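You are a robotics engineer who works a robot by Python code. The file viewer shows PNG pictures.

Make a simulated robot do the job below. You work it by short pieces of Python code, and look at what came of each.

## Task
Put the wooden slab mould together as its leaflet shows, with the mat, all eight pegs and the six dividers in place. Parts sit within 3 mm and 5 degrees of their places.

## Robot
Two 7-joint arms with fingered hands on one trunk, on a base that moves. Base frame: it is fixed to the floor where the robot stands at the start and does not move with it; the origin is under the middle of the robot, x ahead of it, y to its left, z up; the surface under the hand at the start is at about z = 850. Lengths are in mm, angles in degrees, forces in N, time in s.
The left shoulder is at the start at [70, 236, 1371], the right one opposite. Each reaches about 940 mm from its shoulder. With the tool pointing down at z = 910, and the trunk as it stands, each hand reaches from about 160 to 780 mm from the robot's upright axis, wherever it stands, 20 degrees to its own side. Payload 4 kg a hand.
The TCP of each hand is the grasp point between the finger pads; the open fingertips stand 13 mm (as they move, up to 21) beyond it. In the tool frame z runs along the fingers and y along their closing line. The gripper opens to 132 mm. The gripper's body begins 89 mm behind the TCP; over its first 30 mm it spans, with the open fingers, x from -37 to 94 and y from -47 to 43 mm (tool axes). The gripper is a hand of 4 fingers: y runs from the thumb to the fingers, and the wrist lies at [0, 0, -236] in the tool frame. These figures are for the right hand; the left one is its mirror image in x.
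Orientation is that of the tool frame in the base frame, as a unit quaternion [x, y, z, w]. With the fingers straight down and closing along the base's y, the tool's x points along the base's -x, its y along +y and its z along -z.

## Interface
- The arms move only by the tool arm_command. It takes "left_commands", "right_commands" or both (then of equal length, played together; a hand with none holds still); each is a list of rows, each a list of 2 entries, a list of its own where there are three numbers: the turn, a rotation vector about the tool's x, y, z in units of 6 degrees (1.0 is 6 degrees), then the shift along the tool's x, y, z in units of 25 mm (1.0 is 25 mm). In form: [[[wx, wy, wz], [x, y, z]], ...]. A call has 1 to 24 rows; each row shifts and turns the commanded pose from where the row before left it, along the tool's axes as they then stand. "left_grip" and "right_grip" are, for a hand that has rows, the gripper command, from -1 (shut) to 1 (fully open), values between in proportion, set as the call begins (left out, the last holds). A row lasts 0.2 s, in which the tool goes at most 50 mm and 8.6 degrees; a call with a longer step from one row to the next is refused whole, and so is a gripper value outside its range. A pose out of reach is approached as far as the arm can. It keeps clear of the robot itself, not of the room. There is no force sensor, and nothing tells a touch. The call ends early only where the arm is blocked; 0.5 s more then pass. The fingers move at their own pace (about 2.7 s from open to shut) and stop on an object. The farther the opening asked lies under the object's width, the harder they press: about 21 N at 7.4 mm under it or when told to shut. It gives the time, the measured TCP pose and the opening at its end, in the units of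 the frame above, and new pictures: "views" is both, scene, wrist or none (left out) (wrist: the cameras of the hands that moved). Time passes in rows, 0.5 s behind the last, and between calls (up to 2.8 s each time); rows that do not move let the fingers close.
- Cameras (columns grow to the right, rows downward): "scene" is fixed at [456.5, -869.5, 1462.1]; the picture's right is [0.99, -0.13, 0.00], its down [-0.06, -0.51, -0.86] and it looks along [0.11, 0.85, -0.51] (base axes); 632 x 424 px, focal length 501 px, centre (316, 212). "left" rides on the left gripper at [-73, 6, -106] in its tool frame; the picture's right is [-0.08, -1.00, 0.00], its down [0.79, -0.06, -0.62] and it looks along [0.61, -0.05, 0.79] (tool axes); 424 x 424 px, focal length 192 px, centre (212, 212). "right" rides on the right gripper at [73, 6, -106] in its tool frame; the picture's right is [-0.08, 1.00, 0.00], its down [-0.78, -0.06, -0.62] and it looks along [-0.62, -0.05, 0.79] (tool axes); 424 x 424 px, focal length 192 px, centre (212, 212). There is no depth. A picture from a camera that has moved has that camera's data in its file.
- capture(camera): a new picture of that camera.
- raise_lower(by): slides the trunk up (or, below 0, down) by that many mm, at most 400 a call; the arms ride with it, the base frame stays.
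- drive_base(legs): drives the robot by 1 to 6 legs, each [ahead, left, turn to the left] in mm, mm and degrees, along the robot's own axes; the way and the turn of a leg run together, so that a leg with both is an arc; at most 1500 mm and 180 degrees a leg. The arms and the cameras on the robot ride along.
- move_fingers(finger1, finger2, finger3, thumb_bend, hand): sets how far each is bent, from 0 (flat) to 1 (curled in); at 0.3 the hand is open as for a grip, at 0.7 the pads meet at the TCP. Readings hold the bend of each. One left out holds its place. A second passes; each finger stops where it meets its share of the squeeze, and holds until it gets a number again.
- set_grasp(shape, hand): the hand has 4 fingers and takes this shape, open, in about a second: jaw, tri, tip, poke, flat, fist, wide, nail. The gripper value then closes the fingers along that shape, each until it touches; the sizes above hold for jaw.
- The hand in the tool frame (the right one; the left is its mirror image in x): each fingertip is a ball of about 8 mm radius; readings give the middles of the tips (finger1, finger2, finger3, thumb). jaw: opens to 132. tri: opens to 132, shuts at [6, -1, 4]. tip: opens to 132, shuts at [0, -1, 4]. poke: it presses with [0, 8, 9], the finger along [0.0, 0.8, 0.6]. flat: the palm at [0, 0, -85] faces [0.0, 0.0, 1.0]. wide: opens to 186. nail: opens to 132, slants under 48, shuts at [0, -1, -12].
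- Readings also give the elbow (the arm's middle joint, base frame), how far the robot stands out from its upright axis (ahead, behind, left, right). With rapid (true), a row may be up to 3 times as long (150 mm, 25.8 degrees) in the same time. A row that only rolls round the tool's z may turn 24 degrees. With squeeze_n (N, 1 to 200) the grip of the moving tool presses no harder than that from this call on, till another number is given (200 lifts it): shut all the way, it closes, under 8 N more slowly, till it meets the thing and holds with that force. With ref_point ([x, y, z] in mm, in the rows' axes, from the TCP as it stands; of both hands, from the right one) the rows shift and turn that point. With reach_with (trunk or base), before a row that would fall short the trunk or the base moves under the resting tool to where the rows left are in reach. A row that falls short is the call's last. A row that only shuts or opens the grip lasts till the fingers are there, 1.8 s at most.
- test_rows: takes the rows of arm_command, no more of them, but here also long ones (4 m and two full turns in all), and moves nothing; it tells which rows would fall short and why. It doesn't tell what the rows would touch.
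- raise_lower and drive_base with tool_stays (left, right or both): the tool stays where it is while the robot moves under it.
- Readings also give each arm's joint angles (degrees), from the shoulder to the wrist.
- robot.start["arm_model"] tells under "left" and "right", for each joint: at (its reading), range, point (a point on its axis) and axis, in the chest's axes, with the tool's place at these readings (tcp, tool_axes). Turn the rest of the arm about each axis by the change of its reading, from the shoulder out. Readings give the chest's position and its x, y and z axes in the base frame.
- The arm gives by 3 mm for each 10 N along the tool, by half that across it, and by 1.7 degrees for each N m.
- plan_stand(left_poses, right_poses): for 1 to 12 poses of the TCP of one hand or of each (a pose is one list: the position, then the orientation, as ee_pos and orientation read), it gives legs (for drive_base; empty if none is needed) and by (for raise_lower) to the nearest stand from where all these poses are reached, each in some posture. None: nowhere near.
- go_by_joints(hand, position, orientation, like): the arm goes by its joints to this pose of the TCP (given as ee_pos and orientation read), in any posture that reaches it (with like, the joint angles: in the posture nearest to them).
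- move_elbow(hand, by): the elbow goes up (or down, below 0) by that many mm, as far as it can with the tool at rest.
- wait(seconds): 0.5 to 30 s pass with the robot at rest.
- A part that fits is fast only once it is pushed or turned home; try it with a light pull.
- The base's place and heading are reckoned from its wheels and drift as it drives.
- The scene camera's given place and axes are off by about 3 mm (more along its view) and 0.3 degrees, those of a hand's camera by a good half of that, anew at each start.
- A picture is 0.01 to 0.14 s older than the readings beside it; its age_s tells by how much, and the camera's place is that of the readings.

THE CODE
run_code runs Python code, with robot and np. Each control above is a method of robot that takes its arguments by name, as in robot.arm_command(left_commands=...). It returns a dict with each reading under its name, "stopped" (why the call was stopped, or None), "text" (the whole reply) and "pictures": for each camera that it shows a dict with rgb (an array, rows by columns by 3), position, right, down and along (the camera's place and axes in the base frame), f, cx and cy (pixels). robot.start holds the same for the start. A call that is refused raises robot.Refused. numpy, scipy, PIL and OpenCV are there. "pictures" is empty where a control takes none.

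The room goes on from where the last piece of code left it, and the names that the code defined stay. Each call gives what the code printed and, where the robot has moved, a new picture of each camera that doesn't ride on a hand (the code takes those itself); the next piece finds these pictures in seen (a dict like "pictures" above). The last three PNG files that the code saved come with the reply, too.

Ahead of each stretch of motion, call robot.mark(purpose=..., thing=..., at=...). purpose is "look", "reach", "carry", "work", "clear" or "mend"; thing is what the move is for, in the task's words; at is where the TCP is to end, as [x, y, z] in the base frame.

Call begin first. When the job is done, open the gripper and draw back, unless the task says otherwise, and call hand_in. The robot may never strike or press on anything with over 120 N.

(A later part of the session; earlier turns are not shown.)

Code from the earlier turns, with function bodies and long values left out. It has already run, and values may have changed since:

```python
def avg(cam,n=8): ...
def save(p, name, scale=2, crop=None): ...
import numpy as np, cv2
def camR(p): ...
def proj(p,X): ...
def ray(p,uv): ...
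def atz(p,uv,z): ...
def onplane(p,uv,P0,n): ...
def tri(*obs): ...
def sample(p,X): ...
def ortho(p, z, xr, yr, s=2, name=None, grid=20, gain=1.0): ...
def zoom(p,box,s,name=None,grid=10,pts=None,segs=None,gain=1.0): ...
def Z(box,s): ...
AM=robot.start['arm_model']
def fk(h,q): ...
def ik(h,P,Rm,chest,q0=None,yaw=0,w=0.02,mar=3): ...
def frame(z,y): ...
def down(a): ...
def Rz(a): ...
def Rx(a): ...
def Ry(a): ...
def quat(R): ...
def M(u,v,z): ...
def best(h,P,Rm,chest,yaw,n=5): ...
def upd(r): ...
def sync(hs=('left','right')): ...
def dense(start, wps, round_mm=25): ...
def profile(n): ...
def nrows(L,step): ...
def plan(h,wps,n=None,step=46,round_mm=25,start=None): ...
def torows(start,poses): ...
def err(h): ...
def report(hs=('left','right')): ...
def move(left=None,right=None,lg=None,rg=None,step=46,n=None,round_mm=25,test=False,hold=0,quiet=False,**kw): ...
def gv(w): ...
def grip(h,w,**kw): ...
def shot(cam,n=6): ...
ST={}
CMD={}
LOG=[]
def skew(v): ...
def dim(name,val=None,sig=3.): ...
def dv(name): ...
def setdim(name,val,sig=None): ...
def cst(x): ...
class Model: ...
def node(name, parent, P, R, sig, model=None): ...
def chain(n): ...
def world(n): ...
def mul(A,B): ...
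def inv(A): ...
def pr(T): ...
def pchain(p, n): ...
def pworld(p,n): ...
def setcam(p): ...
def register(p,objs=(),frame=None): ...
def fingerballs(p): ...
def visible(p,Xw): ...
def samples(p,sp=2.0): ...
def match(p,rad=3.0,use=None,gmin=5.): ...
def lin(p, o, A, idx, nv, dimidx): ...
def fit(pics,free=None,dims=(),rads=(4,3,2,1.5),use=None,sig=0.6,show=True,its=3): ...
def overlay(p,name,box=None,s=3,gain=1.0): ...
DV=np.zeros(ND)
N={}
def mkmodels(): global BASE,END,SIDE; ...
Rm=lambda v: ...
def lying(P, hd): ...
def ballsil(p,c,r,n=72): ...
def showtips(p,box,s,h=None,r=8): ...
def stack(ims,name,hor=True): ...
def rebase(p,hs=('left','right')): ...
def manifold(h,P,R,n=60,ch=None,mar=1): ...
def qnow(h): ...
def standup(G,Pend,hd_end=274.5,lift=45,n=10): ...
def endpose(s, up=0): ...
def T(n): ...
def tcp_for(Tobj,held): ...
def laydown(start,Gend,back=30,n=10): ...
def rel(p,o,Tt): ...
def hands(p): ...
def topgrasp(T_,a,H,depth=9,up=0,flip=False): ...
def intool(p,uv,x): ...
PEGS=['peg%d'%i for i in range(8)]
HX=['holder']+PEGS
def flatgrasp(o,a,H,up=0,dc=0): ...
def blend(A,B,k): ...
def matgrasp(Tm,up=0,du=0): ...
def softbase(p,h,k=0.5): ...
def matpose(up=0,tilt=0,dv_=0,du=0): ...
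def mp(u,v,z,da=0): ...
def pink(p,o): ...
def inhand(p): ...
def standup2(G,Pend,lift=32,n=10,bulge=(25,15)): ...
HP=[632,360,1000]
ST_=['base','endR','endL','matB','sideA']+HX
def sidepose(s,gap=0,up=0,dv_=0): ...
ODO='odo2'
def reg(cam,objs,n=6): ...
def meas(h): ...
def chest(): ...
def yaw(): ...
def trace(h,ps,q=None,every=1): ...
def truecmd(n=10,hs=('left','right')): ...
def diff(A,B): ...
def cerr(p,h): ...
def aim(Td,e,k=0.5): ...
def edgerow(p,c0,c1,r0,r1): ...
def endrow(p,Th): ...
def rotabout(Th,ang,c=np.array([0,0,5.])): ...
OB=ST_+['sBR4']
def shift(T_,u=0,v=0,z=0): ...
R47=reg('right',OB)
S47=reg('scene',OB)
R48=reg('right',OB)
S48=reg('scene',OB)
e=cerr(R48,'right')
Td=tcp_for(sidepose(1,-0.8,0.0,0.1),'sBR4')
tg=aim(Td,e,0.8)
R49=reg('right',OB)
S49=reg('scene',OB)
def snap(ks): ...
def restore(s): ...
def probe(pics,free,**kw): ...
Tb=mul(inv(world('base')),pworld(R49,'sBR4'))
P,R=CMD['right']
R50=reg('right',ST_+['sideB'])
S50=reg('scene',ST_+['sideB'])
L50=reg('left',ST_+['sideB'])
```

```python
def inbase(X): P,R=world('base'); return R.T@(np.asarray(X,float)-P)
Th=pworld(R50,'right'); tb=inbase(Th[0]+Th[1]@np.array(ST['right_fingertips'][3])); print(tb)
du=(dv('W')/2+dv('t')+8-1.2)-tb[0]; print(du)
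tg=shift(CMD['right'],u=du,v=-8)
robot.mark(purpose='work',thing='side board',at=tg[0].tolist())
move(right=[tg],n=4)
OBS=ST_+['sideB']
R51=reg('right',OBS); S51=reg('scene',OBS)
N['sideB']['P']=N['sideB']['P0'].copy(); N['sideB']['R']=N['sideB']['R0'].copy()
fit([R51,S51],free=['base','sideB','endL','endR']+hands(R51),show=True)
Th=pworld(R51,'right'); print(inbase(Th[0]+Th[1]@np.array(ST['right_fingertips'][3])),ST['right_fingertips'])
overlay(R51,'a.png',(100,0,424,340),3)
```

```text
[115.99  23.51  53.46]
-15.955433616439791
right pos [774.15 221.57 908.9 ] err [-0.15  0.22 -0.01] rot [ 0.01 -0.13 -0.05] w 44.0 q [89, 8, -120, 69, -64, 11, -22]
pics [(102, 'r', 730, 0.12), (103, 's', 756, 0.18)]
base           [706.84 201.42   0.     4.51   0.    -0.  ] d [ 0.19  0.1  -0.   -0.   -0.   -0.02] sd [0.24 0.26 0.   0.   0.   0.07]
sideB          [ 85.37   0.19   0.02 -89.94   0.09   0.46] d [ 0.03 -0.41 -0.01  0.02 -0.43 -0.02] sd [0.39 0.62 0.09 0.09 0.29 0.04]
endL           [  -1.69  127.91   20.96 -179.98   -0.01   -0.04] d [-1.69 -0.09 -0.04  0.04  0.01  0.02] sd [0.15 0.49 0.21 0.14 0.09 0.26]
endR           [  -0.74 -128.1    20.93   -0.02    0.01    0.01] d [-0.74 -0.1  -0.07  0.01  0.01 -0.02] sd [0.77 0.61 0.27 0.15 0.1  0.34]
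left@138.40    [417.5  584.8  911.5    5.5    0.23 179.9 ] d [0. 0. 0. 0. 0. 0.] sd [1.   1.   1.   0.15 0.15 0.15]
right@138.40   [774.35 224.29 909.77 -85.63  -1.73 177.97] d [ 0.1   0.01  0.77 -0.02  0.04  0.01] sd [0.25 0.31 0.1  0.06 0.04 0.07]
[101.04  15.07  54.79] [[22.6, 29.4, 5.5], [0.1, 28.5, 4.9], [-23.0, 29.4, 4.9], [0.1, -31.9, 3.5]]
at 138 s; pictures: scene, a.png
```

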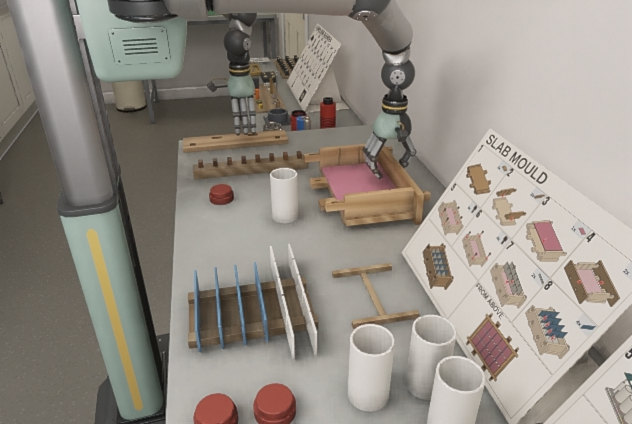

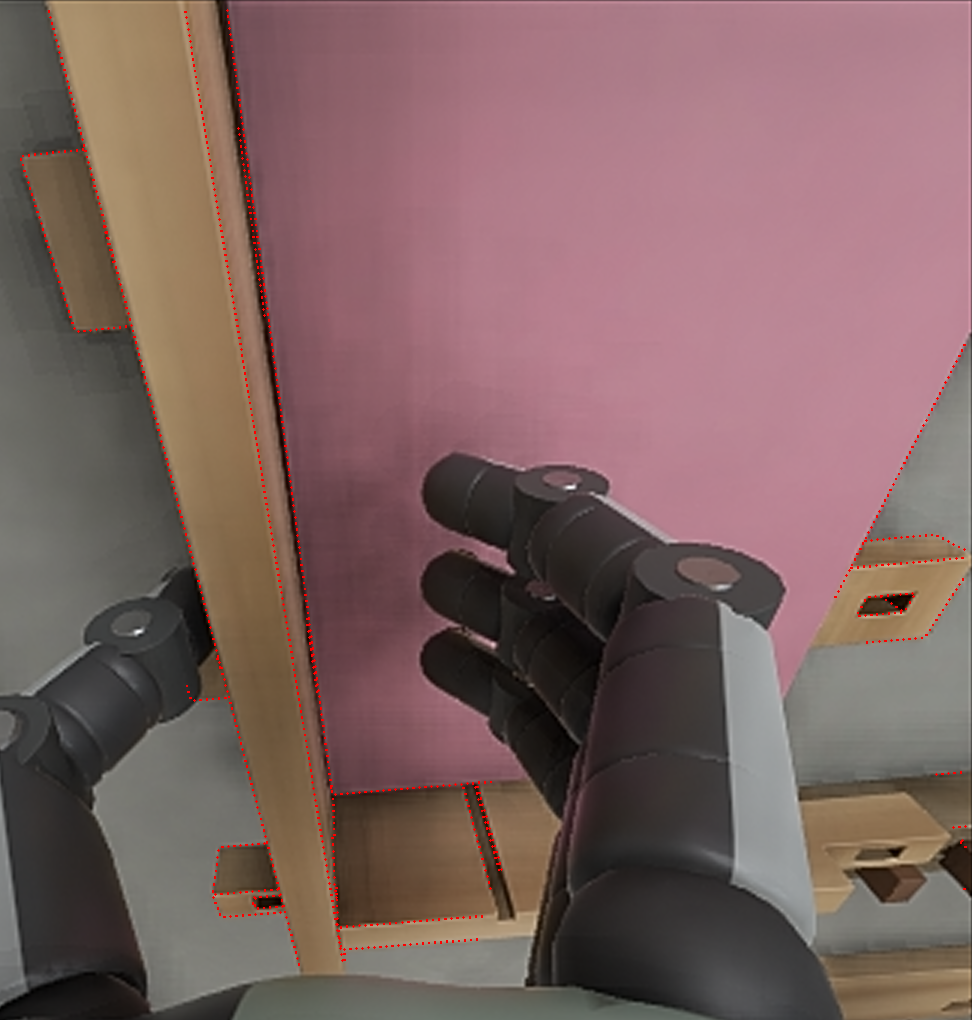

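```python
for k in ['sideB','endL','endR','base']: N[k]['P0']=N[k]['P'].copy(); N[k]['R0']=N[k]['R'].copy()
ST_=['base','endR','endL','matB','sideB']+HX
eL=cerr(L50,'left')
G=flatgrasp('sideA',28,dv('Hs'),-0.5,0); Gc=aim(G,eL,0.7)
print(diff(Gc,CMD['left']))
r1=shift(CMD['right'],u=5,z=8); r2=shift(CMD['right'],u=7,z=55); r3=shift(CMD['right'],u=-10,v=20,z=105)
robot.mark(purpose='reach',thing='second side board',at=G[0].tolist())
move(left=[Gc],right=[r1,r2,r3],n=5,round_mm=10)
L52=reg('left',ST_+['sideA']); S52=reg('scene',ST_+['sideA'])
fit([L52,S52],free=hands(L52),show=True)
print(diff(pworld(L52,'left'),G)); 
Th=pworld(L52,'left'); TA=world('sideA')
for tp in ST['left_fingertips']: print(TA[1].T@(Th[0]+Th[1]@np.array(tp)-TA[0]))
overlay(L52,'a.png',(0,0,424,340),2)
```

```text
[  0.1   -1.57 -47.36   0.06  -0.21  -0.27]
left pos [418.36 579.28 863.1 ] err [-0.16 -0.23  0.8 ] rot [-0.29  0.09  0.01] w 96.6 q [62, 76, -104, 128, -58, -30, 40]
right pos [ 761.09  240.6  1014.9 ] err [-1.67  0.1   0.99] rot [ 0.08 -0.04  0.03] w 42.1 q [99, 9, -113, 78, -73, 15, -17]
pics [(104, 'l', 571, 0.14), (105, 's', 759, 0.21)]
left@140.00    [417.64 581.02 864.24   4.95  -0.05 179.8 ] d [-0.71  0.54  0.57  0.05  0.07 -0.01] sd [0.15 0.04 0.06 0.09 0.04 0.02]
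right@140.00   [ 760.7   242.6  1014.9   -85.59   -1.62  177.91] d [0. 0. 0. 0. 0. 0.] sd [1.   1.   1.   0.15 0.15 0.15]
[-0.22 -1.17  0.08 -0.19 -0.07 -0.16]
[ 4.53  1.25 97.11]
[27.73  0.57 97.07]
[49.53  0.39 98.03]
[ 28.24   1.88 -16.73]
at 140 s; pictures: scene, a.png
```

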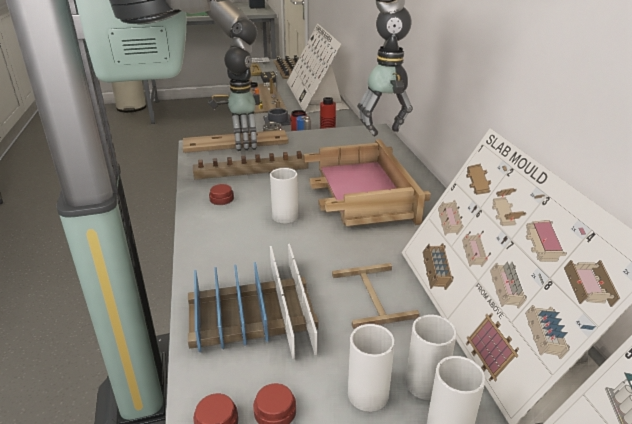

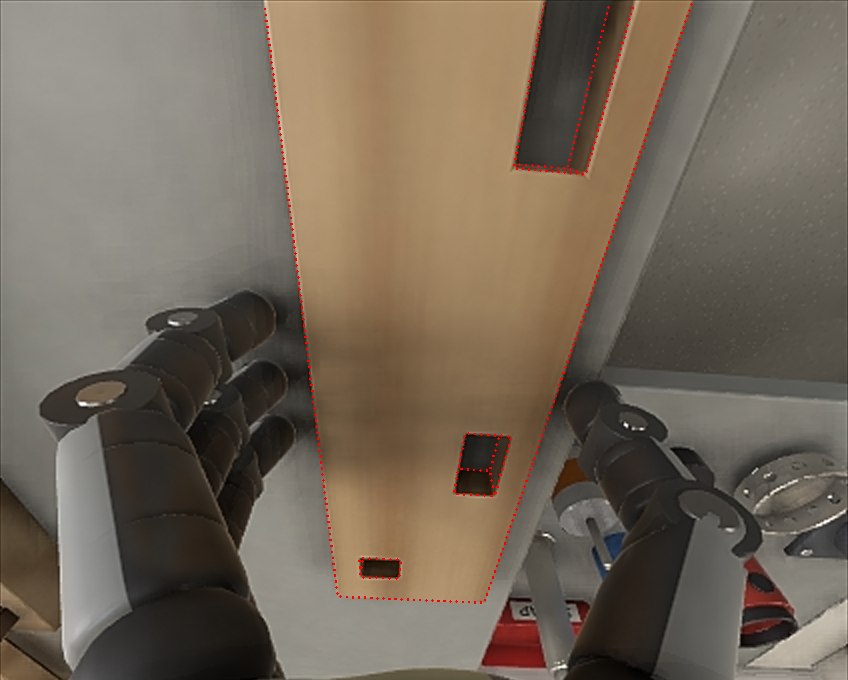

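```python
grip('left',60)
L53=reg('left',ST_+['sideA']); 
Th=mul(inv(pworld(L52,'left')),world('sideA'))
node('sAL','left',Th[0],Th[1],[2,2,1,1,1,1],N['sideB']['model'])
L53['objs']=ST_+['sAL']
fit([L53],free=['sAL'],use=['sAL'])
overlay(L53,'a.png',(0,0,424,340),2)
print([ (k,pr(T(k))) for k in N if k.startswith('sBL')], HP)
for i,(st,c) in enumerate(LOG[-22:]): print(st['t'],pr(c['left']),pr(c['right']),st['left_gripper_width'],st['right_gripper_width'])
```

```text
left pos [419.95 578.27 865.5 ] err [ 1.44 -1.23  3.2 ] rot [-0.28 -0.02  0.13] w 83.0 q [62, 76, -104, 128, -58, -30, 40]
  tips [[-23.8, 45.3, 5.4], [0.6, 46.5, 4.8], [22.7, 45.9, 5.2], [-0.6, -48.7, 4.1]]
pics [(106, 'l', 560, 0.14)]
sAL            [-28.25 -40.25   7.2    0.4   -0.12 -89.95] d [-0.45  1.05  0.48 -0.15 -0.07  0.56] sd [0.16 0.02 0.11 0.15 0.04 0.02]
[('sBL', array([-30.84, -40.8 ,   8.09,  -0.1 ,  -0.1 , -90.65])), ('sBL2', array([-30.77, -42.08,   9.16,   0.31,   1.78, -89.66]))] [632, 360, 1000]
85.3 [ 437.19  469.97  915.51    8.9     0.32 -179.93] [652.39 -24.54 868.83 -93.99  -0.19 179.94] 95.8 105.6
87.1 [ 437.19  469.97  915.51    8.9     0.32 -179.93] [634.41 -62.71 868.48 -93.99  -0.19 179.94] 95.8 105.2
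87.9 [ 437.19  469.97  915.51    8.9     0.32 -179.93] [625.98 -77.71 868.53 -93.99  -0.19 179.94] 95.8 104.3
90.1 [ 437.19  469.97  915.51    8.9     0.32 -179.93] [ 647.63 -217.18  880.38  -81.71   -0.07  179.95] 95.8 171.3
91.2 [ 437.19  469.97  915.51    8.9     0.32 -179.93] [ 648.09 -217.14  858.18  -81.69   -0.07  179.94] 95.8 171.3
93.7 [ 437.19  469.97  915.51    8.9     0.32 -179.93] [ 648.09 -217.14  882.18  -81.69   -0.07  179.94] 95.8 153.9
95.0 [ 437.19  469.97  915.51    8.9     0.32 -179.93] [ 648.09 -217.14  918.18  -81.69   -0.07  179.94] 95.8 154.8
98.1 [ 437.19  469.97  915.51    8.9     0.32 -179.93] [ 658.   -110.    950.    -84.07   -0.48 -179.75] 95.8 153.6
103.3 [ 437.19  469.97  915.51    8.9     0.32 -179.93] [ 706.95  202.28  946.52  -85.66   -8.75 -179.5 ] 95.8 153.5
106.0 [ 437.19  469.97  915.51    8.9     0.32 -179.93] [ 705.88  202.45  881.58  -85.6    -0.87 -179.46] 95.8 153.5
107.6 [ 437.19  469.97  915.51    8.9     0.32 -179.93] [ 705.83  202.1   875.55  -85.59   -0.93 -179.44] 95.8 153.5
110.9 [ 440.92  468.91  864.63    9.03    0.   -180.  ] [ 680.46  217.17  976.02  -73.66   -0.95 -179.39] 95.8 174.3
117.9 [ 632.   360.  1000.     4.5    0.    90. ] [ 580.15  347.82 1072.62    4.4     0.1   179.35] 73.4 42.2
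119.1 [631.41 360.67 999.14   4.49  -0.25  90.04] [ 578.71  345.71 1013.99    6.26   -0.82 -179.61] 73.4 42.2
129.9 [ 418.41  581.07  909.66    5.08    0.   -180.  ] [837.74 234.68 914.17 -85.46  -0.72 178.43] 96.7 12.3
130.9 [ 418.41  581.07  909.66    5.08    0.   -180.  ] [835.88 235.49 908.43 -85.06  -1.75 178.43] 96.7 12.3
132.1 [ 418.41  581.07  909.66    5.08    0.   -180.  ] [832.25 233.75 908.2  -85.16  -1.75 178.64] 96.7 12.3
133.1 [ 418.41  581.07  909.66    5.08    0.   -180.  ] [824.26 233.26 908.4  -85.16  -1.75 178.64] 96.7 12.4
134.6 [ 418.41  581.07  909.66    5.08    0.   -180.  ] [793.13 230.97 908.77 -85.37  -1.66 177.9 ] 96.7 12.5
135.4 [ 418.41  581.07  909.66    5.08    0.   -180.  ] [789.58 230.57 908.91 -85.73  -1.7  177.86] 96.7 12.5
138.4 [ 418.41  581.07  909.66    5.08    0.   -180.  ] [774.3  221.35 908.91 -85.73  -1.7  177.86] 96.7 44.0
140.0 [ 418.51  579.5   862.3     4.8    -0.22 -179.95] [ 762.76  240.5  1013.91  -85.73   -1.7   177.86] 96.6 42.1
at 141 s; pictures: scene, a.png
```

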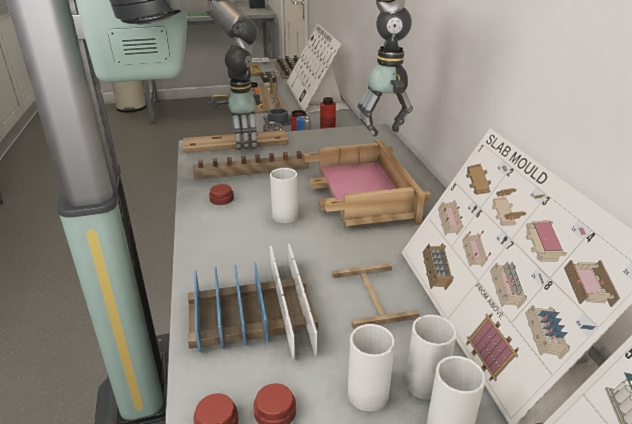

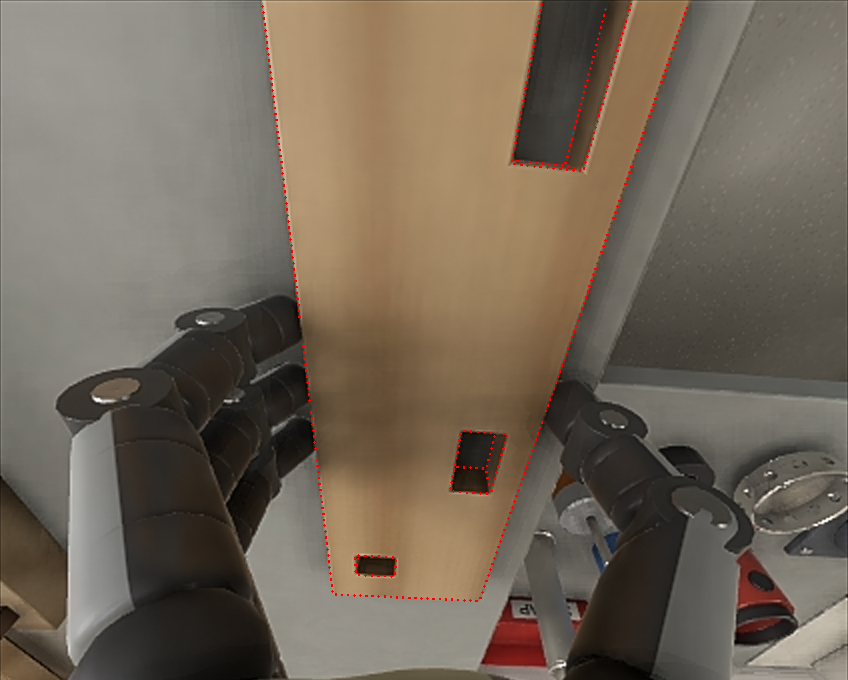

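```python
wl=standup2(CMD['left'],HP)
Tb=mul(wl[-1],T('sAL'))
pre=topgrasp(Tb,-22,dv('Hs'),depth=21,up=55,flip=True); print(pr(Tb),pr(pre))
r0=CMD['right']
wr=[(r0[0]+[-15,5,70],blend(r0,pre,0.25)[1]),(pre[0]+[15,-25,14],blend(r0,pre,0.9)[1]),pre]
robot.mark(purpose='carry',thing='second side board',at=list(map(float,HP)))
move(left=wl,right=wr,step=32,pre=1)
L54=reg('left',ST_+['sAL']); R54=reg('right',ST_+['sAL']); S54=reg('scene',ST_+['sAL'])
P_,R_=T('sAL'); node('sAL2','left',P_,R_,[1,2,2,2,2,2],N['sideB']['model'])
for p in (L54,R54,S54): p['objs']=ST_+['sAL2']
fit([L54,R54,S54],free=['sAL2']+hands(L54))
stack([overlay(L54,None,(0,0,424,340),2),overlay(R54,None,(0,0,424,340),2)],'a.png')
```

```text
[604.4  350.61 959.75   4.38  -0.4    0.05] [ 581.78  347.47 1073.      4.38   -0.4  -179.95]
left pos [631.22 360.35 999.1 ] err [-0.78  0.35 -0.9 ] rot [ 0.    0.   -0.24] w 73.8 q [46, 53, -85, 87, -12, 60, 39]
right pos [ 581.89  345.45 1071.5 ] err [ 0.12 -2.02 -1.5 ] rot [-0.29 -0.07 -0.02] w 42.1 q [114, -4, -111, 104, -62, 17, -68]
pics [(107, 'l', 1062, 0.15), (108, 'r', 886, 0.17), (109, 's', 752, 0.22)]
sAL2           [-28.24 -41.74   7.52   0.47   1.38 -88.93] d [ 0.02 -1.49  0.33  1.    1.51  0.05] sd [0.14 0.03 0.1  0.13 0.04 0.02]
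left@145.50    [630.44 363.03 999.03   4.24   0.06  90.03] d [-0.63  0.72  0.44  0.02  0.1  -0.11] sd [0.1  0.1  0.08 0.04 0.04 0.04]
right@145.50   [ 581.67  348.7  1071.95    4.48   -0.39  179.88] d [ 0.42  1.33 -0.01  0.06  0.06  0.04] sd [0.24 0.13 0.21 0.04 0.07 0.03]
at 146 s; pictures: scene, a.png
```

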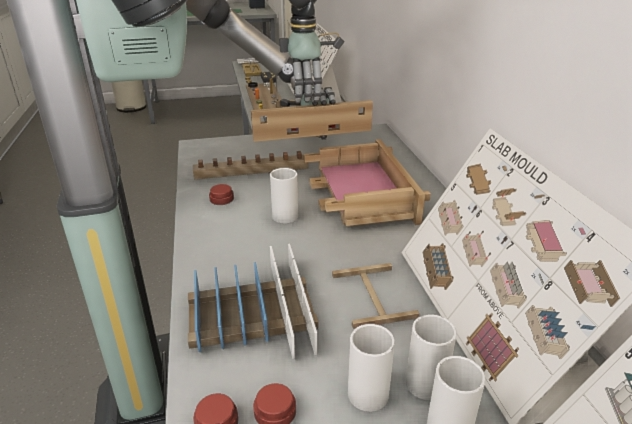

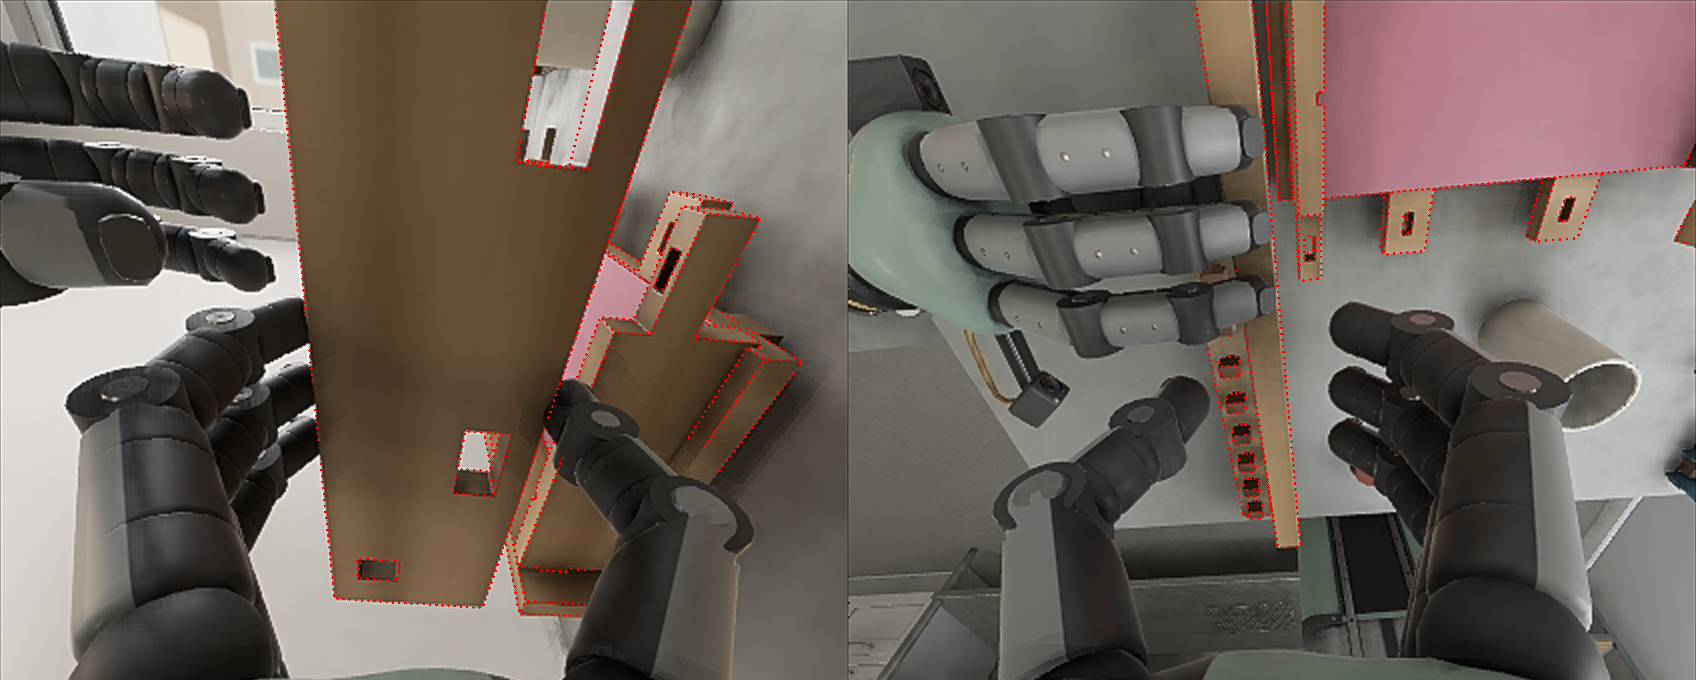

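```python
Tb=pworld(L54,'sAL2'); G=topgrasp(Tb,-22,dv('Hs'),depth=21,up=0,flip=True)
eR=cerr(R54,'right'); print(eR)
Gc=aim(G,eR,0.6)
robot.mark(purpose='reach',thing='second side board',at=G[0].tolist())
move(right=[Gc],n=4)
L55=reg('left',ST_+['sAL2']); R55=reg('right',ST_+['sAL2']); S55=reg('scene',ST_+['sAL2'])
fit([L55,R55,S55],free=hands(L55))
D=mul(inv(pworld(R55,'right')),pworld(R55,'sAL2')); print(pr(D))
stack([overlay(L55,None,(0,0,424,340),2),overlay(R55,None,(0,0,424,340),2)],'a.png')
```

```text
[ 0.49 -0.42 -1.04 -0.18  0.   -0.01]
right pos [ 583.    346.25 1016.2 ] err [ 1.97 -1.22  0.05] rot [-0.29  0.01 -0.36] w 42.1 q [108, -5, -116, 103, -59, 10, -69]
pics [(110, 'l', 1022, 0.16), (111, 'r', 741, 0.19), (112, 's', 759, 0.21)]
left@147.30    [630.23 362.73 999.46   4.21   0.08  90.07] d [-0.64  0.86  0.45  0.08  0.08 -0.18] sd [0.1  0.08 0.08 0.04 0.04 0.03]
right@147.30   [ 581.09  348.18 1016.12    5.32   -0.38 -178.99] d [-0.42  0.46 -0.94  0.03  0.1   0.02] sd [0.16 0.09 0.2  0.04 0.07 0.03]
[  21.46   -1.99   58.56   -0.27    0.01 -179.88]
at 147 s; pictures: scene, a.png
```

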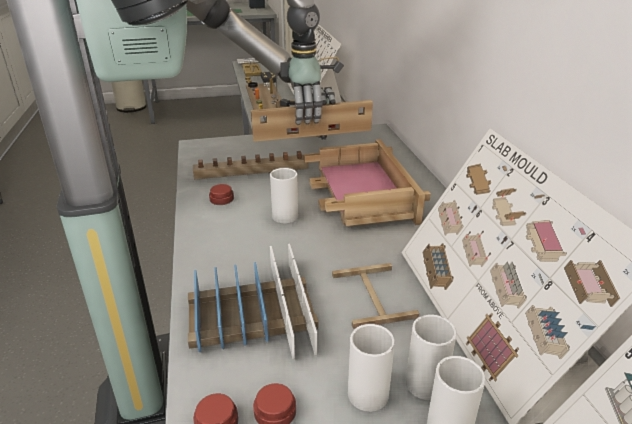

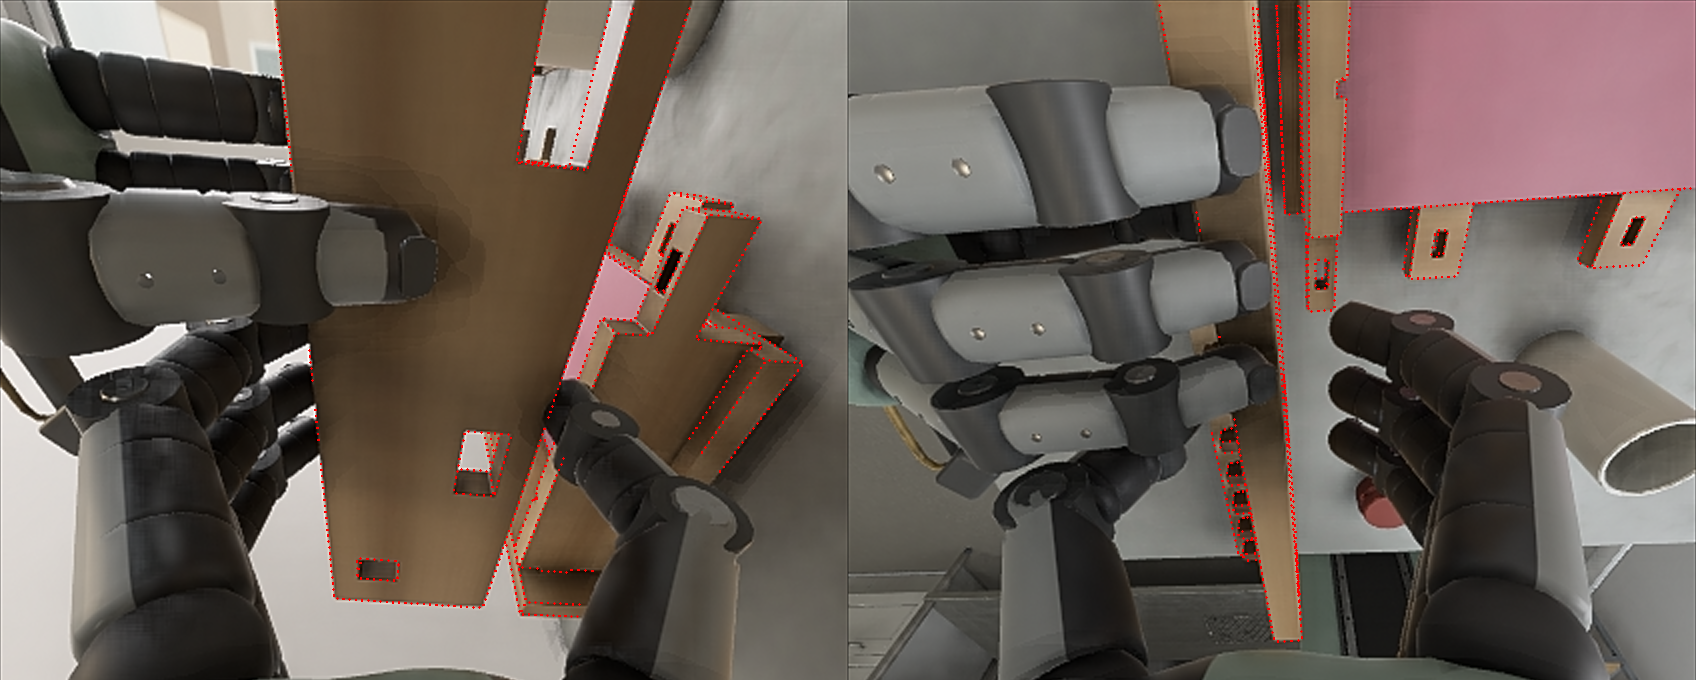

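```python
grip('right',0)
robot.mark(purpose='carry',thing='second side board',at=tcp_for(sidepose(-1,46,3),'sBR')[0].tolist())
grip('left',97)
node('sAR','right',D[0],D[1],[3,3,3,4,4,4],N['sideB']['model'])
O2=ST_+['sAR']
L56=reg('left',O2); R56=reg('right',O2); S56=reg('scene',O2)
fit([L56,R56,S56],free=['sAR']+hands(L56),rads=(6,4,3,2,1.5))
stack([overlay(L56,None,(0,0,424,340),2),overlay(R56,None,(0,0,424,340),2)],'a.png')
print(endrow(R56,T('sAR'))); edgerow(R56,216,225,315,328)
```

```text
right pos [ 581.19  344.85 1016.4 ] err [ 0.17 -2.62  0.25] rot [-0.29  0.01 -0.36] w 12.7 q [108, -5, -116, 103, -59, 10, -69]
  tips [[23.7, 12.7, 5.1], [-0.2, 12.8, 6.0], [-23.0, 10.6, 6.7], [0.4, -19.5, 4.5]]
left pos [630.92 359.95 999.1 ] err [-1.08 -0.05 -0.9 ] rot [ 0.08  0.08 -0.32] w 95.7 q [46, 53, -85, 87, -12, 59, 40]
  tips [[-22.8, 55.9, 5.5], [-0.4, 56.2, 5.9], [22.7, 56.4, 6.3], [0.5, -57.9, 3.5]]
pics [(113, 'l', 1020, 0.16), (114, 'r', 831, 0.16), (115, 's', 764, 0.21)]
sAR            [  19.42   -2.71   57.66    0.8    -1.21 -178.92] d [-2.04 -0.73 -0.89  0.97 -1.22  1.07] sd [0.18 0.15 0.2  0.11 0.08 0.02]
left@150.80    [630.02 362.88 999.06   4.27   0.16  90.  ] d [-0.74  0.97  0.48 -0.04  0.1  -0.04] sd [0.1  0.1  0.08 0.05 0.04 0.04]
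right@150.80   [ 581.66  347.68 1014.71    5.32   -0.24 -179.04] d [ 1.32  1.38 -1.48 -0.02  0.11  0.02] sd [0.17 0.09 0.18 0.04 0.07 0.03]
[218.03 325.16]
[[159, 133, 100], [159, 133, 101], [159, 133, 101], [159, 133, 100], [161, 135, 102], [161, 135, 102], [162, 135, 103], [161, 136, 104], [164, 144, 117], [95, 83, 63], [106, 101, 86], [95, 94, 81], [89, 90, 77]]
at 151 s; pictures: scene, a.png
```

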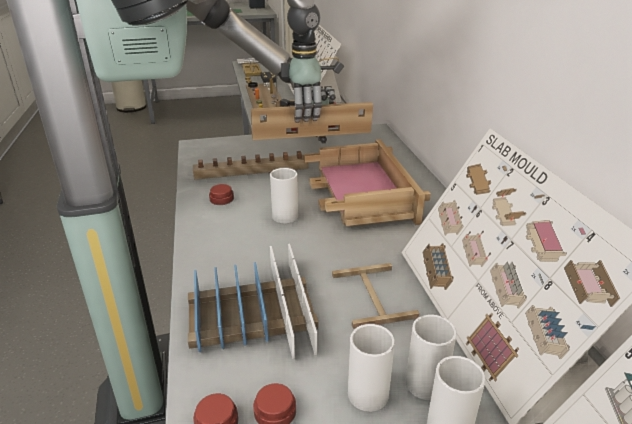

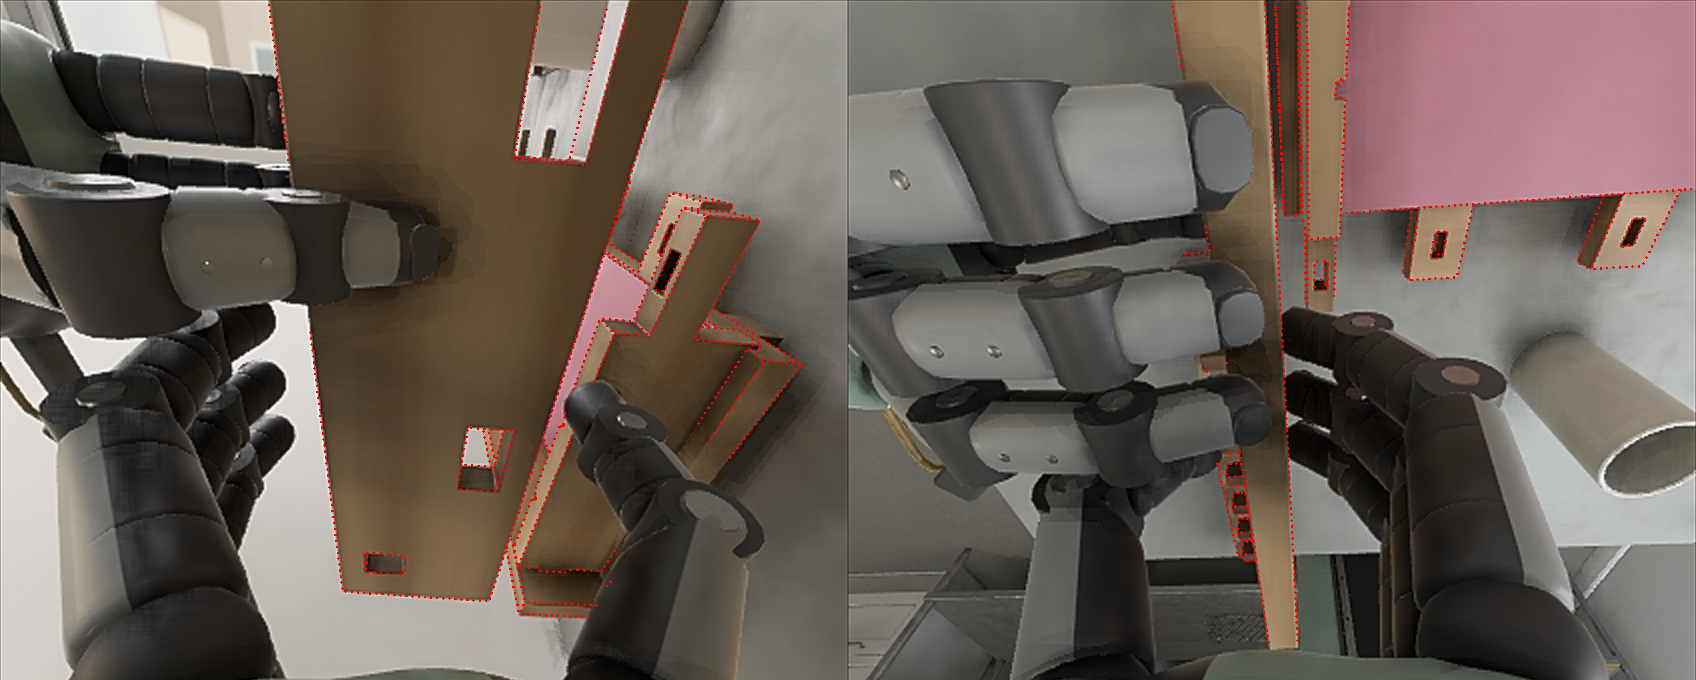

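```python
print({k:v for k,v in ST.items() if 'bend' in k or 'finger' in k})
print([AM['left']['range'],AM['right']['range']])
print([k for k in ST])
for k in PEGS: print(k,pr(world(k)))
def hole(su,v):
    z=dv('zt') if abs(v)<100 else 20.98+dv('c1')
    return mul(world('base'),(np.array([su*(dv('W')/2+(dv('h0')+dv('h1'))/2),v,z]),np.eye(3)))
def pegR(su,tilt): return world('base')[1]@Ry(su*tilt)@down(-90)
print(pegR(1,7))
```

```text
{'left_bend': [0.41, 0.41, 0.41, 0.42], 'left_fingertips': [[-22.8, 55.9, 5.5], [-0.4, 56.2, 5.9], [22.7, 56.4, 6.3], [0.5, -57.9, 3.5]], 'right_bend': [0.68, 0.69, 0.69, 0.65], 'right_fingertips': [[22.9, 10.7, 5.0], [0.2, 11.3, 4.8], [-23.7, 10.2, 4.6], [0.0, -16.1, 2.9]]}
[[[-66.0, 170.0], [-23.0, 147.0], [-147.0, 147.0], [2.0, 144.0], [-84.0, 84.0], [-115.0, 115.0], [-172.0, 172.0]], [[-66.0, 170.0], [-23.0, 147.0], [-147.0, 147.0], [2.0, 144.0], [-84.0, 84.0], [-115.0, 115.0], [-172.0, 172.0]]]
['stopped', 't', 'left_ee_pos', 'left_orientation', 'left_gripper_width', 'left_shape', 'left_bend', 'left_fingertips', 'left_joint angles', 'left_elbow', 'right_ee_pos', 'right_orientation', 'right_gripper_width', 'right_shape', 'right_bend', 'right_fingertips', 'right_joint angles', 'right_elbow', 'trunk travel left (down, up)', 'robot x, y, heading', 'stands out', 'chest position', 'chest axes', "left joints allow a turn about the tool's z of", "right joints allow a turn about the tool's z of"]
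peg0 [303.42 365.05 878.52   4.91   0.09  -0.22]
peg1 [341.3  368.47 878.75   4.83  -0.29   0.48]
peg2 [378.79 372.01 878.65   4.16   0.42   1.99]
peg3 [416.6  375.18 878.49   6.22   0.85   1.83]
peg4 [454.15 378.52 878.14   4.92  -0.11   0.42]
peg5 [492.28 381.8  878.6    4.62   0.72   0.6 ]
peg6 [530.43 384.8  878.34   4.8    0.03   0.54]
peg7 [567.98 388.52 878.35   5.7    0.65   1.66]
[[ 0.99  0.08 -0.12]
 [ 0.08 -1.   -0.01]
 [-0.12 -0.   -0.99]]
at 151 s; pictures: none, as the robot has not moved
```

```python
print(ST['chest position'],ST['chest axes'],ST['robot x, y, heading'],ST['trunk travel left (down, up)'])
ch=np.array(ST['chest position'],float); yaw=ST['robot x, y, heading'][2]
def ikw(h,Tw,q0=None):
    Tl=mul(inv(T(ODO)),Tw)
    q,e=ik(h,Tl[0],Tl[1],ch,q0=ST[h+'_joint angles'] if q0 is None else q0,yaw=yaw)
    return np.round(q).astype(int).tolist(),round(e,1)
qL=[62,76,-104,128,-58,-30,40]; qR=[108,-5,-116,103,-59,10,-69]
for h,q0 in (('left',qL),('right',qR)):
    print(h)
    for i in range(8):
        print(' peg',i,ikw(h,(world('peg%d'%i)[0]+[0,0,14],pegR(1,0)),q0),ikw(h,(world('peg%d'%i)[0]+[0,0,90],pegR(1,0)),q0))
    for su in (-1,1):
        for v in (128,55,-55,-128):
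            print(' hole',su,v,ikw(h,(hole(su,v)[0]+[su*2.5,0,14],pegR(su,7)),q0),ikw(h,(hole(su,v)[0]+[su*8,0,80],pegR(su,7)),q0))
```

```text
[195.3, 204.4, 1370.5] [[0.9873, 0.1586, -0.0036], [-0.1586, 0.9873, -0.0017], [0.0033, 0.0022, 1.0]] [189.7, 199.9, 9.1] [-849.0, 91.0]
left
 peg 0 ([67, 14, -128, 141, -81, -47, 126], np.float64(20.1)) ([77, 6, -121, 141, -81, -26, 131], np.float64(78.0))
 peg 1 ([68, 23, -121, 141, -81, -43, 116], np.float64(8.1)) ([79, 17, -115, 141, -81, -23, 120], np.float64(62.2))
 peg 2 ([69, 29, -115, 139, -81, -39, 107], np.float64(0.0)) ([80, 24, -111, 141, -81, -21, 112], np.float64(42.9))
 peg 3 ([68, 33, -109, 135, -81, -35, 98], np.float64(0.0)) ([82, 29, -109, 141, -81, -19, 107], np.float64(20.8))
 peg 4 ([68, 34, -104, 130, -81, -31, 91], np.float64(0.0)) ([84, 33, -106, 140, -81, -18, 103], np.float64(0.0))
 peg 5 ([69, 35, -102, 124, -80, -27, 84], np.float64(0.0)) ([84, 34, -104, 134, -81, -16, 95], np.float64(0.0))
 peg 6 ([70, 34, -100, 118, -79, -24, 78], np.float64(0.0)) ([83, 34, -101, 127, -81, -13, 88], np.float64(0.0))
 peg 7 ([71, 33, -99, 111, -78, -21, 73], np.float64(0.0)) ([83, 34, -100, 120, -81, -11, 81], np.float64(0.0))
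 hole -1 128 ([76, 22, -99, 112, -81, -24, 85], np.float64(0.0)) ([88, 22, -101, 120, -81, -14, 93], np.float64(0.0))
 hole -1 55 ([70, 10, -98, 100, -81, -28, 85], np.float64(0.0)) ([82, 9, -101, 109, -81, -18, 95], np.float64(0.0))
 hole -1 -55 ([69, -8, -99, 82, -81, -26, 86], np.float64(0.0)) ([82, -9, -101, 91, -81, -15, 96], np.float64(0.0))
 hole -1 -128 ([75, -20, -99, 72, -81, -19, 88], np.float64(4.4)) ([88, -20, -99, 81, -81, -8, 96], np.float64(4.8))
 hole 1 128 ([87, -8, -129, 38, -67, 33, 47], np.float64(0.1)) ([92, -7, -121, 39, -77, 30, 43], np.float64(0.1))
 hole 1 55 ([83, -20, -144, 30, -54, 44, 61], np.float64(9.2)) ([91, -20, -144, 34, -57, 49, 62], np.float64(2.0))
 hole 1 -55 ([84, -20, -129, 38, -56, 28, 65], np.float64(56.7)) ([92, -20, -129, 42, -58, 34, 67], np.float64(50.3))
 hole 1 -128 ([83, -20, -110, 40, -66, 13, 60], np.float64(86.5)) ([92, -20, -114, 44, -65, 23, 65], np.float64(82.6))
right
 peg 0 ([65, -20, -111, 106, -81, -26, -48], np.float64(27.0)) ([78, -20, -103, 117, -81, -14, -39], np.float64(38.6))
 peg 1 ([68, -20, -110, 103, -81, -23, -51], np.float64(12.5)) ([81, -20, -103, 113, -81, -12, -42], np.float64(21.3))
 peg 2 ([71, -20, -110, 100, -80, -20, -54], np.float64(0.0)) ([83, -20, -103, 109, -81, -9, -46], np.float64(5.4))
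 peg 3 ([81, -20, -115, 99, -70, -12, -57], np.float64(0.0)) ([93, -20, -109, 107, -70, -3, -49], np.float64(0.0))
 peg 4 ([87, -20, -120, 97, -62, -6, -59], np.float64(0.0)) ([101, -19, -114, 105, -61, 3, -52], np.float64(0.0))
 peg 5 ([92, -20, -124, 94, -56, 0, -62], np.float64(0.0)) ([101, -17, -116, 101, -60, 5, -58], np.float64(0.0))
 peg 6 ([92, -18, -125, 89, -55, 3, -68], np.float64(0.0)) ([101, -15, -117, 97, -59, 8, -64], np.float64(0.0))
 peg 7 ([93, -18, -126, 84, -54, 6, -73], np.float64(0.0)) ([101, -15, -119, 91, -58, 11, -70], np.float64(0.0))
 hole -1 128 ([100, -8, -125, 101, -55, -4, -69], np.float64(0.0)) ([107, -5, -119, 107, -59, 2, -65], np.float64(0.0))
 hole -1 55 ([97, 1, -131, 108, -51, -12, -73], np.float64(0.0)) ([104, 4, -126, 115, -55, -7, -69], np.float64(0.0))
 hole -1 -55 ([99, 17, -138, 119, -46, -19, -83], np.float64(0.0)) ([107, 21, -133, 127, -52, -14, -78], np.float64(0.0))
 hole -1 -128 ([107, 32, -142, 127, -47, -18, -92], np.float64(0.0)) ([115, 36, -136, 134, -54, -12, -87], np.float64(0.0))
 hole 1 128 ([88, -20, -144, 32, -55, 47, -109], np.float64(5.5)) ([95, -20, -144, 36, -57, 53, -109], np.float64(0.3))
 hole 1 55 ([88, -10, -144, 45, -48, 40, -108], np.float64(0.0)) ([98, -8, -144, 54, -47, 43, -104], np.float64(0.0))
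 hole 1 -55 ([94, 5, -144, 61, -44, 33, -111], np.float64(0.0)) ([102, 7, -143, 67, -47, 36, -110], np.float64(0.0))
 hole 1 -128 ([100, 15, -144, 70, -46, 32, -116], np.float64(0.0)) ([108, 16, -144, 74, -50, 36, -116], np.float64(0.0))
at 151 s; pictures: none, as the robot has not moved
```

```python
def ikw(h,Tw,q0=None,ch_=None,yaw_=None):
    Tl=mul(inv(T(ODO)),Tw)
    q,e=ik(h,Tl[0],Tl[1],ch if ch_ is None else ch_,q0=ST[h+'_joint angles'] if q0 is None else q0,yaw=yaw if yaw_ is None else yaw_)
    return np.round(q).astype(int).tolist(),round(float(e),1)
def study(d,dyaw=0,verbose=False):
    c=ch+d; out=[]
    L=[('p%d'%i,(world('peg%d'%i)[0]+[0,0,z],pegR(-1,tl))) for i,tl in ((0,0),(1,0),(2,7),(3,7)) for z in (14,50)]
    L+=[('h%d'%v,(hole(-1,v)[0]+[-3,0,z],pegR(-1,7 if abs(v)<100 else 0))) for v in (128,55,-55,-128) for z in (14,)]
    Rr=[('p%d'%i,(world('peg%d'%i)[0]+[0,0,z],pegR(1,tl))) for i,tl in ((4,0),(7,7)) for z in (14,90)]
    Rr+=[('h%d'%v,(hole(1,v)[0]+[3,0,z],pegR(1,7 if abs(v)<100 else 0))) for v in (128,55) for z in (14,80)]
    for h,q0,LL in (('left',qL,L),('right',qR,Rr)):
        res=[(n,)+ikw(h,Tw,q0,c,yaw+dyaw) for n,Tw in LL]
        if verbose:
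            for r in res: print('   ',h,r)
        out.append([(r[0],r[2]) for r in res if r[2]>0.5])
    print(d,dyaw,out)
for d,dy in (([0,0,0],0),([0,0,45],0),([0,0,85],0),([-40,0,0],0),([-40,0,45],0),([-40,0,85],0),([0,40,85],0),([0,60,45],0),([0,60,85],0),([0,40,60],10),([0,0,60],10),([0,0,60],20)):
    study(np.array(d),dy)
```

```text
[0 0 0] 0 [[('p0', 20.1), ('p0', 49.3), ('p1', 8.1), ('p1', 35.6), ('p2', 3.5), ('p2', 31.3), ('p3', 12.7), ('h-128', 6.6)], []]
[ 0  0 45] 0 [[('p0', 12.4), ('p1', 0.9), ('h-128', 7.4)], []]
[ 0  0 85] 0 [[('h-128', 8.4)], [('h128', 5.2), ('h55', 11.0)]]
[-40   0   0] 0 [[('p0', 6.2), ('p0', 33.4), ('p1', 16.1), ('p2', 10.8), ('h-128', 14.4)], [('h128', 7.5), ('h55', 13.3), ('h55', 3.0)]]
[-40   0  45] 0 [[('h-128', 16.6)], [('h128', 15.7), ('h128', 4.4), ('h55', 23.4), ('h55', 9.5)]]
[-40   0  85] 0 [[('h-128', 19.4)], [('h128', 25.0), ('h128', 10.7), ('h55', 34.3), ('h55', 17.3)]]
[ 0 40 85] 0 [[('h-128', 33.5)], []]
[ 0 60 45] 0 [[('h-128', 45.6)], []]
[ 0 60 85] 0 [[('h-128', 46.2)], []]
[ 0 40 60] 10 [[('h-128', 72.3)], []]
[ 0  0 60] 10 [[('h-128', 47.5)], []]
[ 0  0 60] 20 [[('h-55', 2.3), ('h-128', 84.4)], []]
at 151 s; pictures: none, as the robot has not moved
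```

```python
def handballs(h,Tw,w,idle=None):
    # spheres (x,y,z,r) of a hand at pose Tw with opening w
    ws=[0,12,40,80,132]; J=np.array([[(6,5),(21,-12),(38,-40)],[(12,5),(27,-13),(42,-41)],[(27,5),(41,-14),(51,-45)],[(48,5.5),(56,-17),(58,-49)],[(74,5),(74,-19),(67,-53)]],float)
    j=np.array([[np.interp(w,ws,J[:,k,i]) for i in range(2)] for k in range(3)]); pts=np.vstack([j,[26,-88]]); B=[]
    for x,sg in ((23,1),(0,1),(-23,1),(0,-1)):
        if idle and x!=0: continue
        for a,b,ra,rb in zip(pts[:-1],pts[1:],(8,9.5,10.5),(9.5,10.5,11)):
            for k in np.linspace(0,1,6):
                q=a+(b-a)*k; B.append([x,sg*q[0]-(2 if sg<0 else 0),q[1],ra+(rb-ra)*k+(1.2 if sg<0 else 0)])
    m=1 if h=='right' else -1
    B+=[[0,0,z,46] for z in (-130,-160,-200,-240)]+[[m*78,6,-110,20],[m*55,6,-122,14]]
    B=np.array(B,float); B[:,:3]=Tw[0]+B[:,:3]@Tw[1].T; return B
def boxdist(B,Tw,model):
    X=(B[:,:3]-Tw[0])@Tw[1]; bx=model.boxes@DV
    d=np.maximum(np.maximum(bx[None,:,0]-X[:,None],X[:,None]-bx[None,:,1]),0)
    return (np.linalg.norm(d,axis=2)-B[:,3:4]).min()
def balldist(A,B): return (np.linalg.norm(A[:,None,:3]-B[None,:,:3],axis=2)-A[:,3:4]-B[None,:,3]).min()
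def pipedist(B,c=(509,125),r=31,top=972.):
    dr=np.maximum(np.linalg.norm(B[:,:2]-c,axis=1)-r,0); dz=np.maximum(B[:,2]-top,0); return (np.hypot(dr,dz)-B[:,3]).min()
def boardballs(Tw):
    X=np.array([[a,0,z,7.2] for a in np.linspace(-150,150,31) for z in (7,29,50,72)],float); X[:,:3]=Tw[0]+X[:,:3]@Tw[1].T; return X
SIDE=N['sideB']['model']
Th=rotabout(T('sAR'),-0.5); node('sAR2','right',Th[0],Th[1],[0.5,0.5,0.8,0.8,1.0,0.8],SIDE)
r0=CMD['right']; rE=tcp_for(sidepose(-1,48,7),'sAR2'); rH=(rE[0]+[-3,-6,0],rE[1]); rH[0][2]=r0[0][2]-2
wr=[(r0[0]+[0,-30,0],r0[1]),rH,rE]
GL=(np.array([450,465,935.]),pegR(1,0))
wl=laydown(CMD['left'],GL,back=65)
PS=move(left=wl,right=wr,step=27,test=True,round_mm=30)
for (Tl,Tr) in zip(PS['left'],PS['right']):
    BL=handballs('left',Tl,97); BR=handballs('right',Tr,12); Tb=mul(Tr,T('sAR2')); bb=boardballs(Tb)
    print(Tl[0],Tr[0],'L-board %.0f L-R %.0f pipe %.0f %.0f'%(boxdist(BL,Tb,SIDE),balldist(BL,BR),pipedist(bb),pipedist(BR)),'board-mould %.0f'%min(boxdist(bb,world(o),N[o]['model']) for o in ST_),'L-stuff %.0f'%min(boxdist(BL,world(o),N[o]['model']) for o in ST_))
```

```text
25 rows: every row is in reach
left fingertips at the last pose, as now bent (base frame): [[431.0, 408.0, 929.0], [454.0, 410.0, 929.0], [477.0, 412.0, 929.0], [445.0, 524.0, 931.0]]
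right fingertips at the last pose, as now bent (base frame): [[561.0, 189.0, 910.0], [558.0, 212.0, 910.0], [557.0, 235.0, 909.0], [585.0, 214.0, 911.0]]
[ 631.23  369.81 1000.  ] [ 581.    336.69 1016.14] L-board 11 L-R 10 pipe 171 156 board-mould 28 L-stuff 26
[ 629.67  389.44 1000.  ] [ 580.67  316.77 1016.1 ] L-board 47 L-R 17 pipe 154 140 board-mould 25 L-stuff 45
[626.88 413.89 999.97] [ 579.94  308.95 1015.99] L-board 83 L-R 39 pipe 152 134 board-mould 28 L-stuff 63
[618.51 426.41 999.69] [ 579.2   303.16 1015.89] L-board 98 L-R 50 pipe 151 130 board-mould 30 L-stuff 62
[610.15 428.6  999.27] [ 578.46  297.39 1015.79] L-board 100 L-R 53 pipe 148 127 board-mould 34 L-stuff 59
[601.81 430.5  998.52] [ 577.72  291.61 1015.69] L-board 100 L-R 58 pipe 144 123 board-mould 39 L-stuff 58
[593.47 432.4  997.53] [ 576.99  285.84 1015.58] L-board 98 L-R 64 pipe 140 120 board-mould 45 L-stuff 59
[585.13 434.29 996.21] [ 576.25  280.06 1015.48] L-board 93 L-R 70 pipe 134 115 board-mould 49 L-stuff 62
[576.79 436.19 994.63] [ 575.51  274.29 1015.38] L-board 87 L-R 77 pipe 127 110 board-mould 51 L-stuff 65
[568.44 438.08 992.74] [ 574.77  268.51 1015.27] L-board 79 L-R 84 pipe 120 103 board-mould 53 L-stuff 70
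[560.1  439.98 990.57] [ 574.04  262.74 1015.17] L-board 70 L-R 92 pipe 112 98 board-mould 55 L-stuff 76
[551.76 441.87 988.11] [ 573.3   256.96 1015.07] L-board 58 L-R 101 pipe 104 92 board-mould 56 L-stuff 81
[543.42 443.77 985.36] [ 572.56  251.19 1014.96] L-board 45 L-R 112 pipe 95 86 board-mould 50 L-stuff 87
[535.08 445.67 982.33] [ 571.83  245.41 1014.86] L-board 35 L-R 123 pipe 87 81 board-mould 39 L-stuff 92
[526.74 447.56 978.99] [ 571.09  239.64 1014.76] L-board 31 L-R 133 pipe 78 77 board-mould 31 L-stuff 97
[518.4  449.46 975.4 ] [ 570.35  233.86 1014.66] L-board 33 L-R 138 pipe 69 72 board-mould 26 L-stuff 101
[510.06 451.35 971.47] [ 569.61  228.09 1014.55] L-board 36 L-R 143 pipe 60 67 board-mould 26 L-stuff 93
[501.72 453.25 967.3 ] [ 568.88  222.31 1014.45] L-board 40 L-R 149 pipe 51 63 board-mould 29 L-stuff 85
[493.37 455.14 962.79] [ 568.14  216.54 1014.35] L-board 48 L-R 156 pipe 43 58 board-mould 38 L-stuff 77
[485.03 457.04 958.05] [ 567.41  210.78 1013.96] L-board 57 L-R 161 pipe 35 53 board-mould 41 L-stuff 68
[476.69 458.93 952.96] [ 567.16  206.54 1000.72] L-board 69 L-R 164 pipe 29 42 board-mould 31 L-stuff 60
[468.35 460.83 947.64] [567.92 207.76 973.81] L-board 74 L-R 162 pipe 29 30 board-mould 9 L-stuff 51
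[460.01 462.73 941.98] [568.73 209.38 946.91] L-board 79 L-R 160 pipe 30 24 board-mould 7 L-stuff 42
[453.34 464.24 937.33] [569.38 210.67 925.4 ] L-board 84 L-R 160 pipe 31 22 board-mould 6 L-stuff 36
[450. 465. 935.] [569.71 211.32 914.65] L-board 87 L-R 160 pipe 31 23 board-mould 5 L-stuff 33
at 151 s; pictures: scene
```

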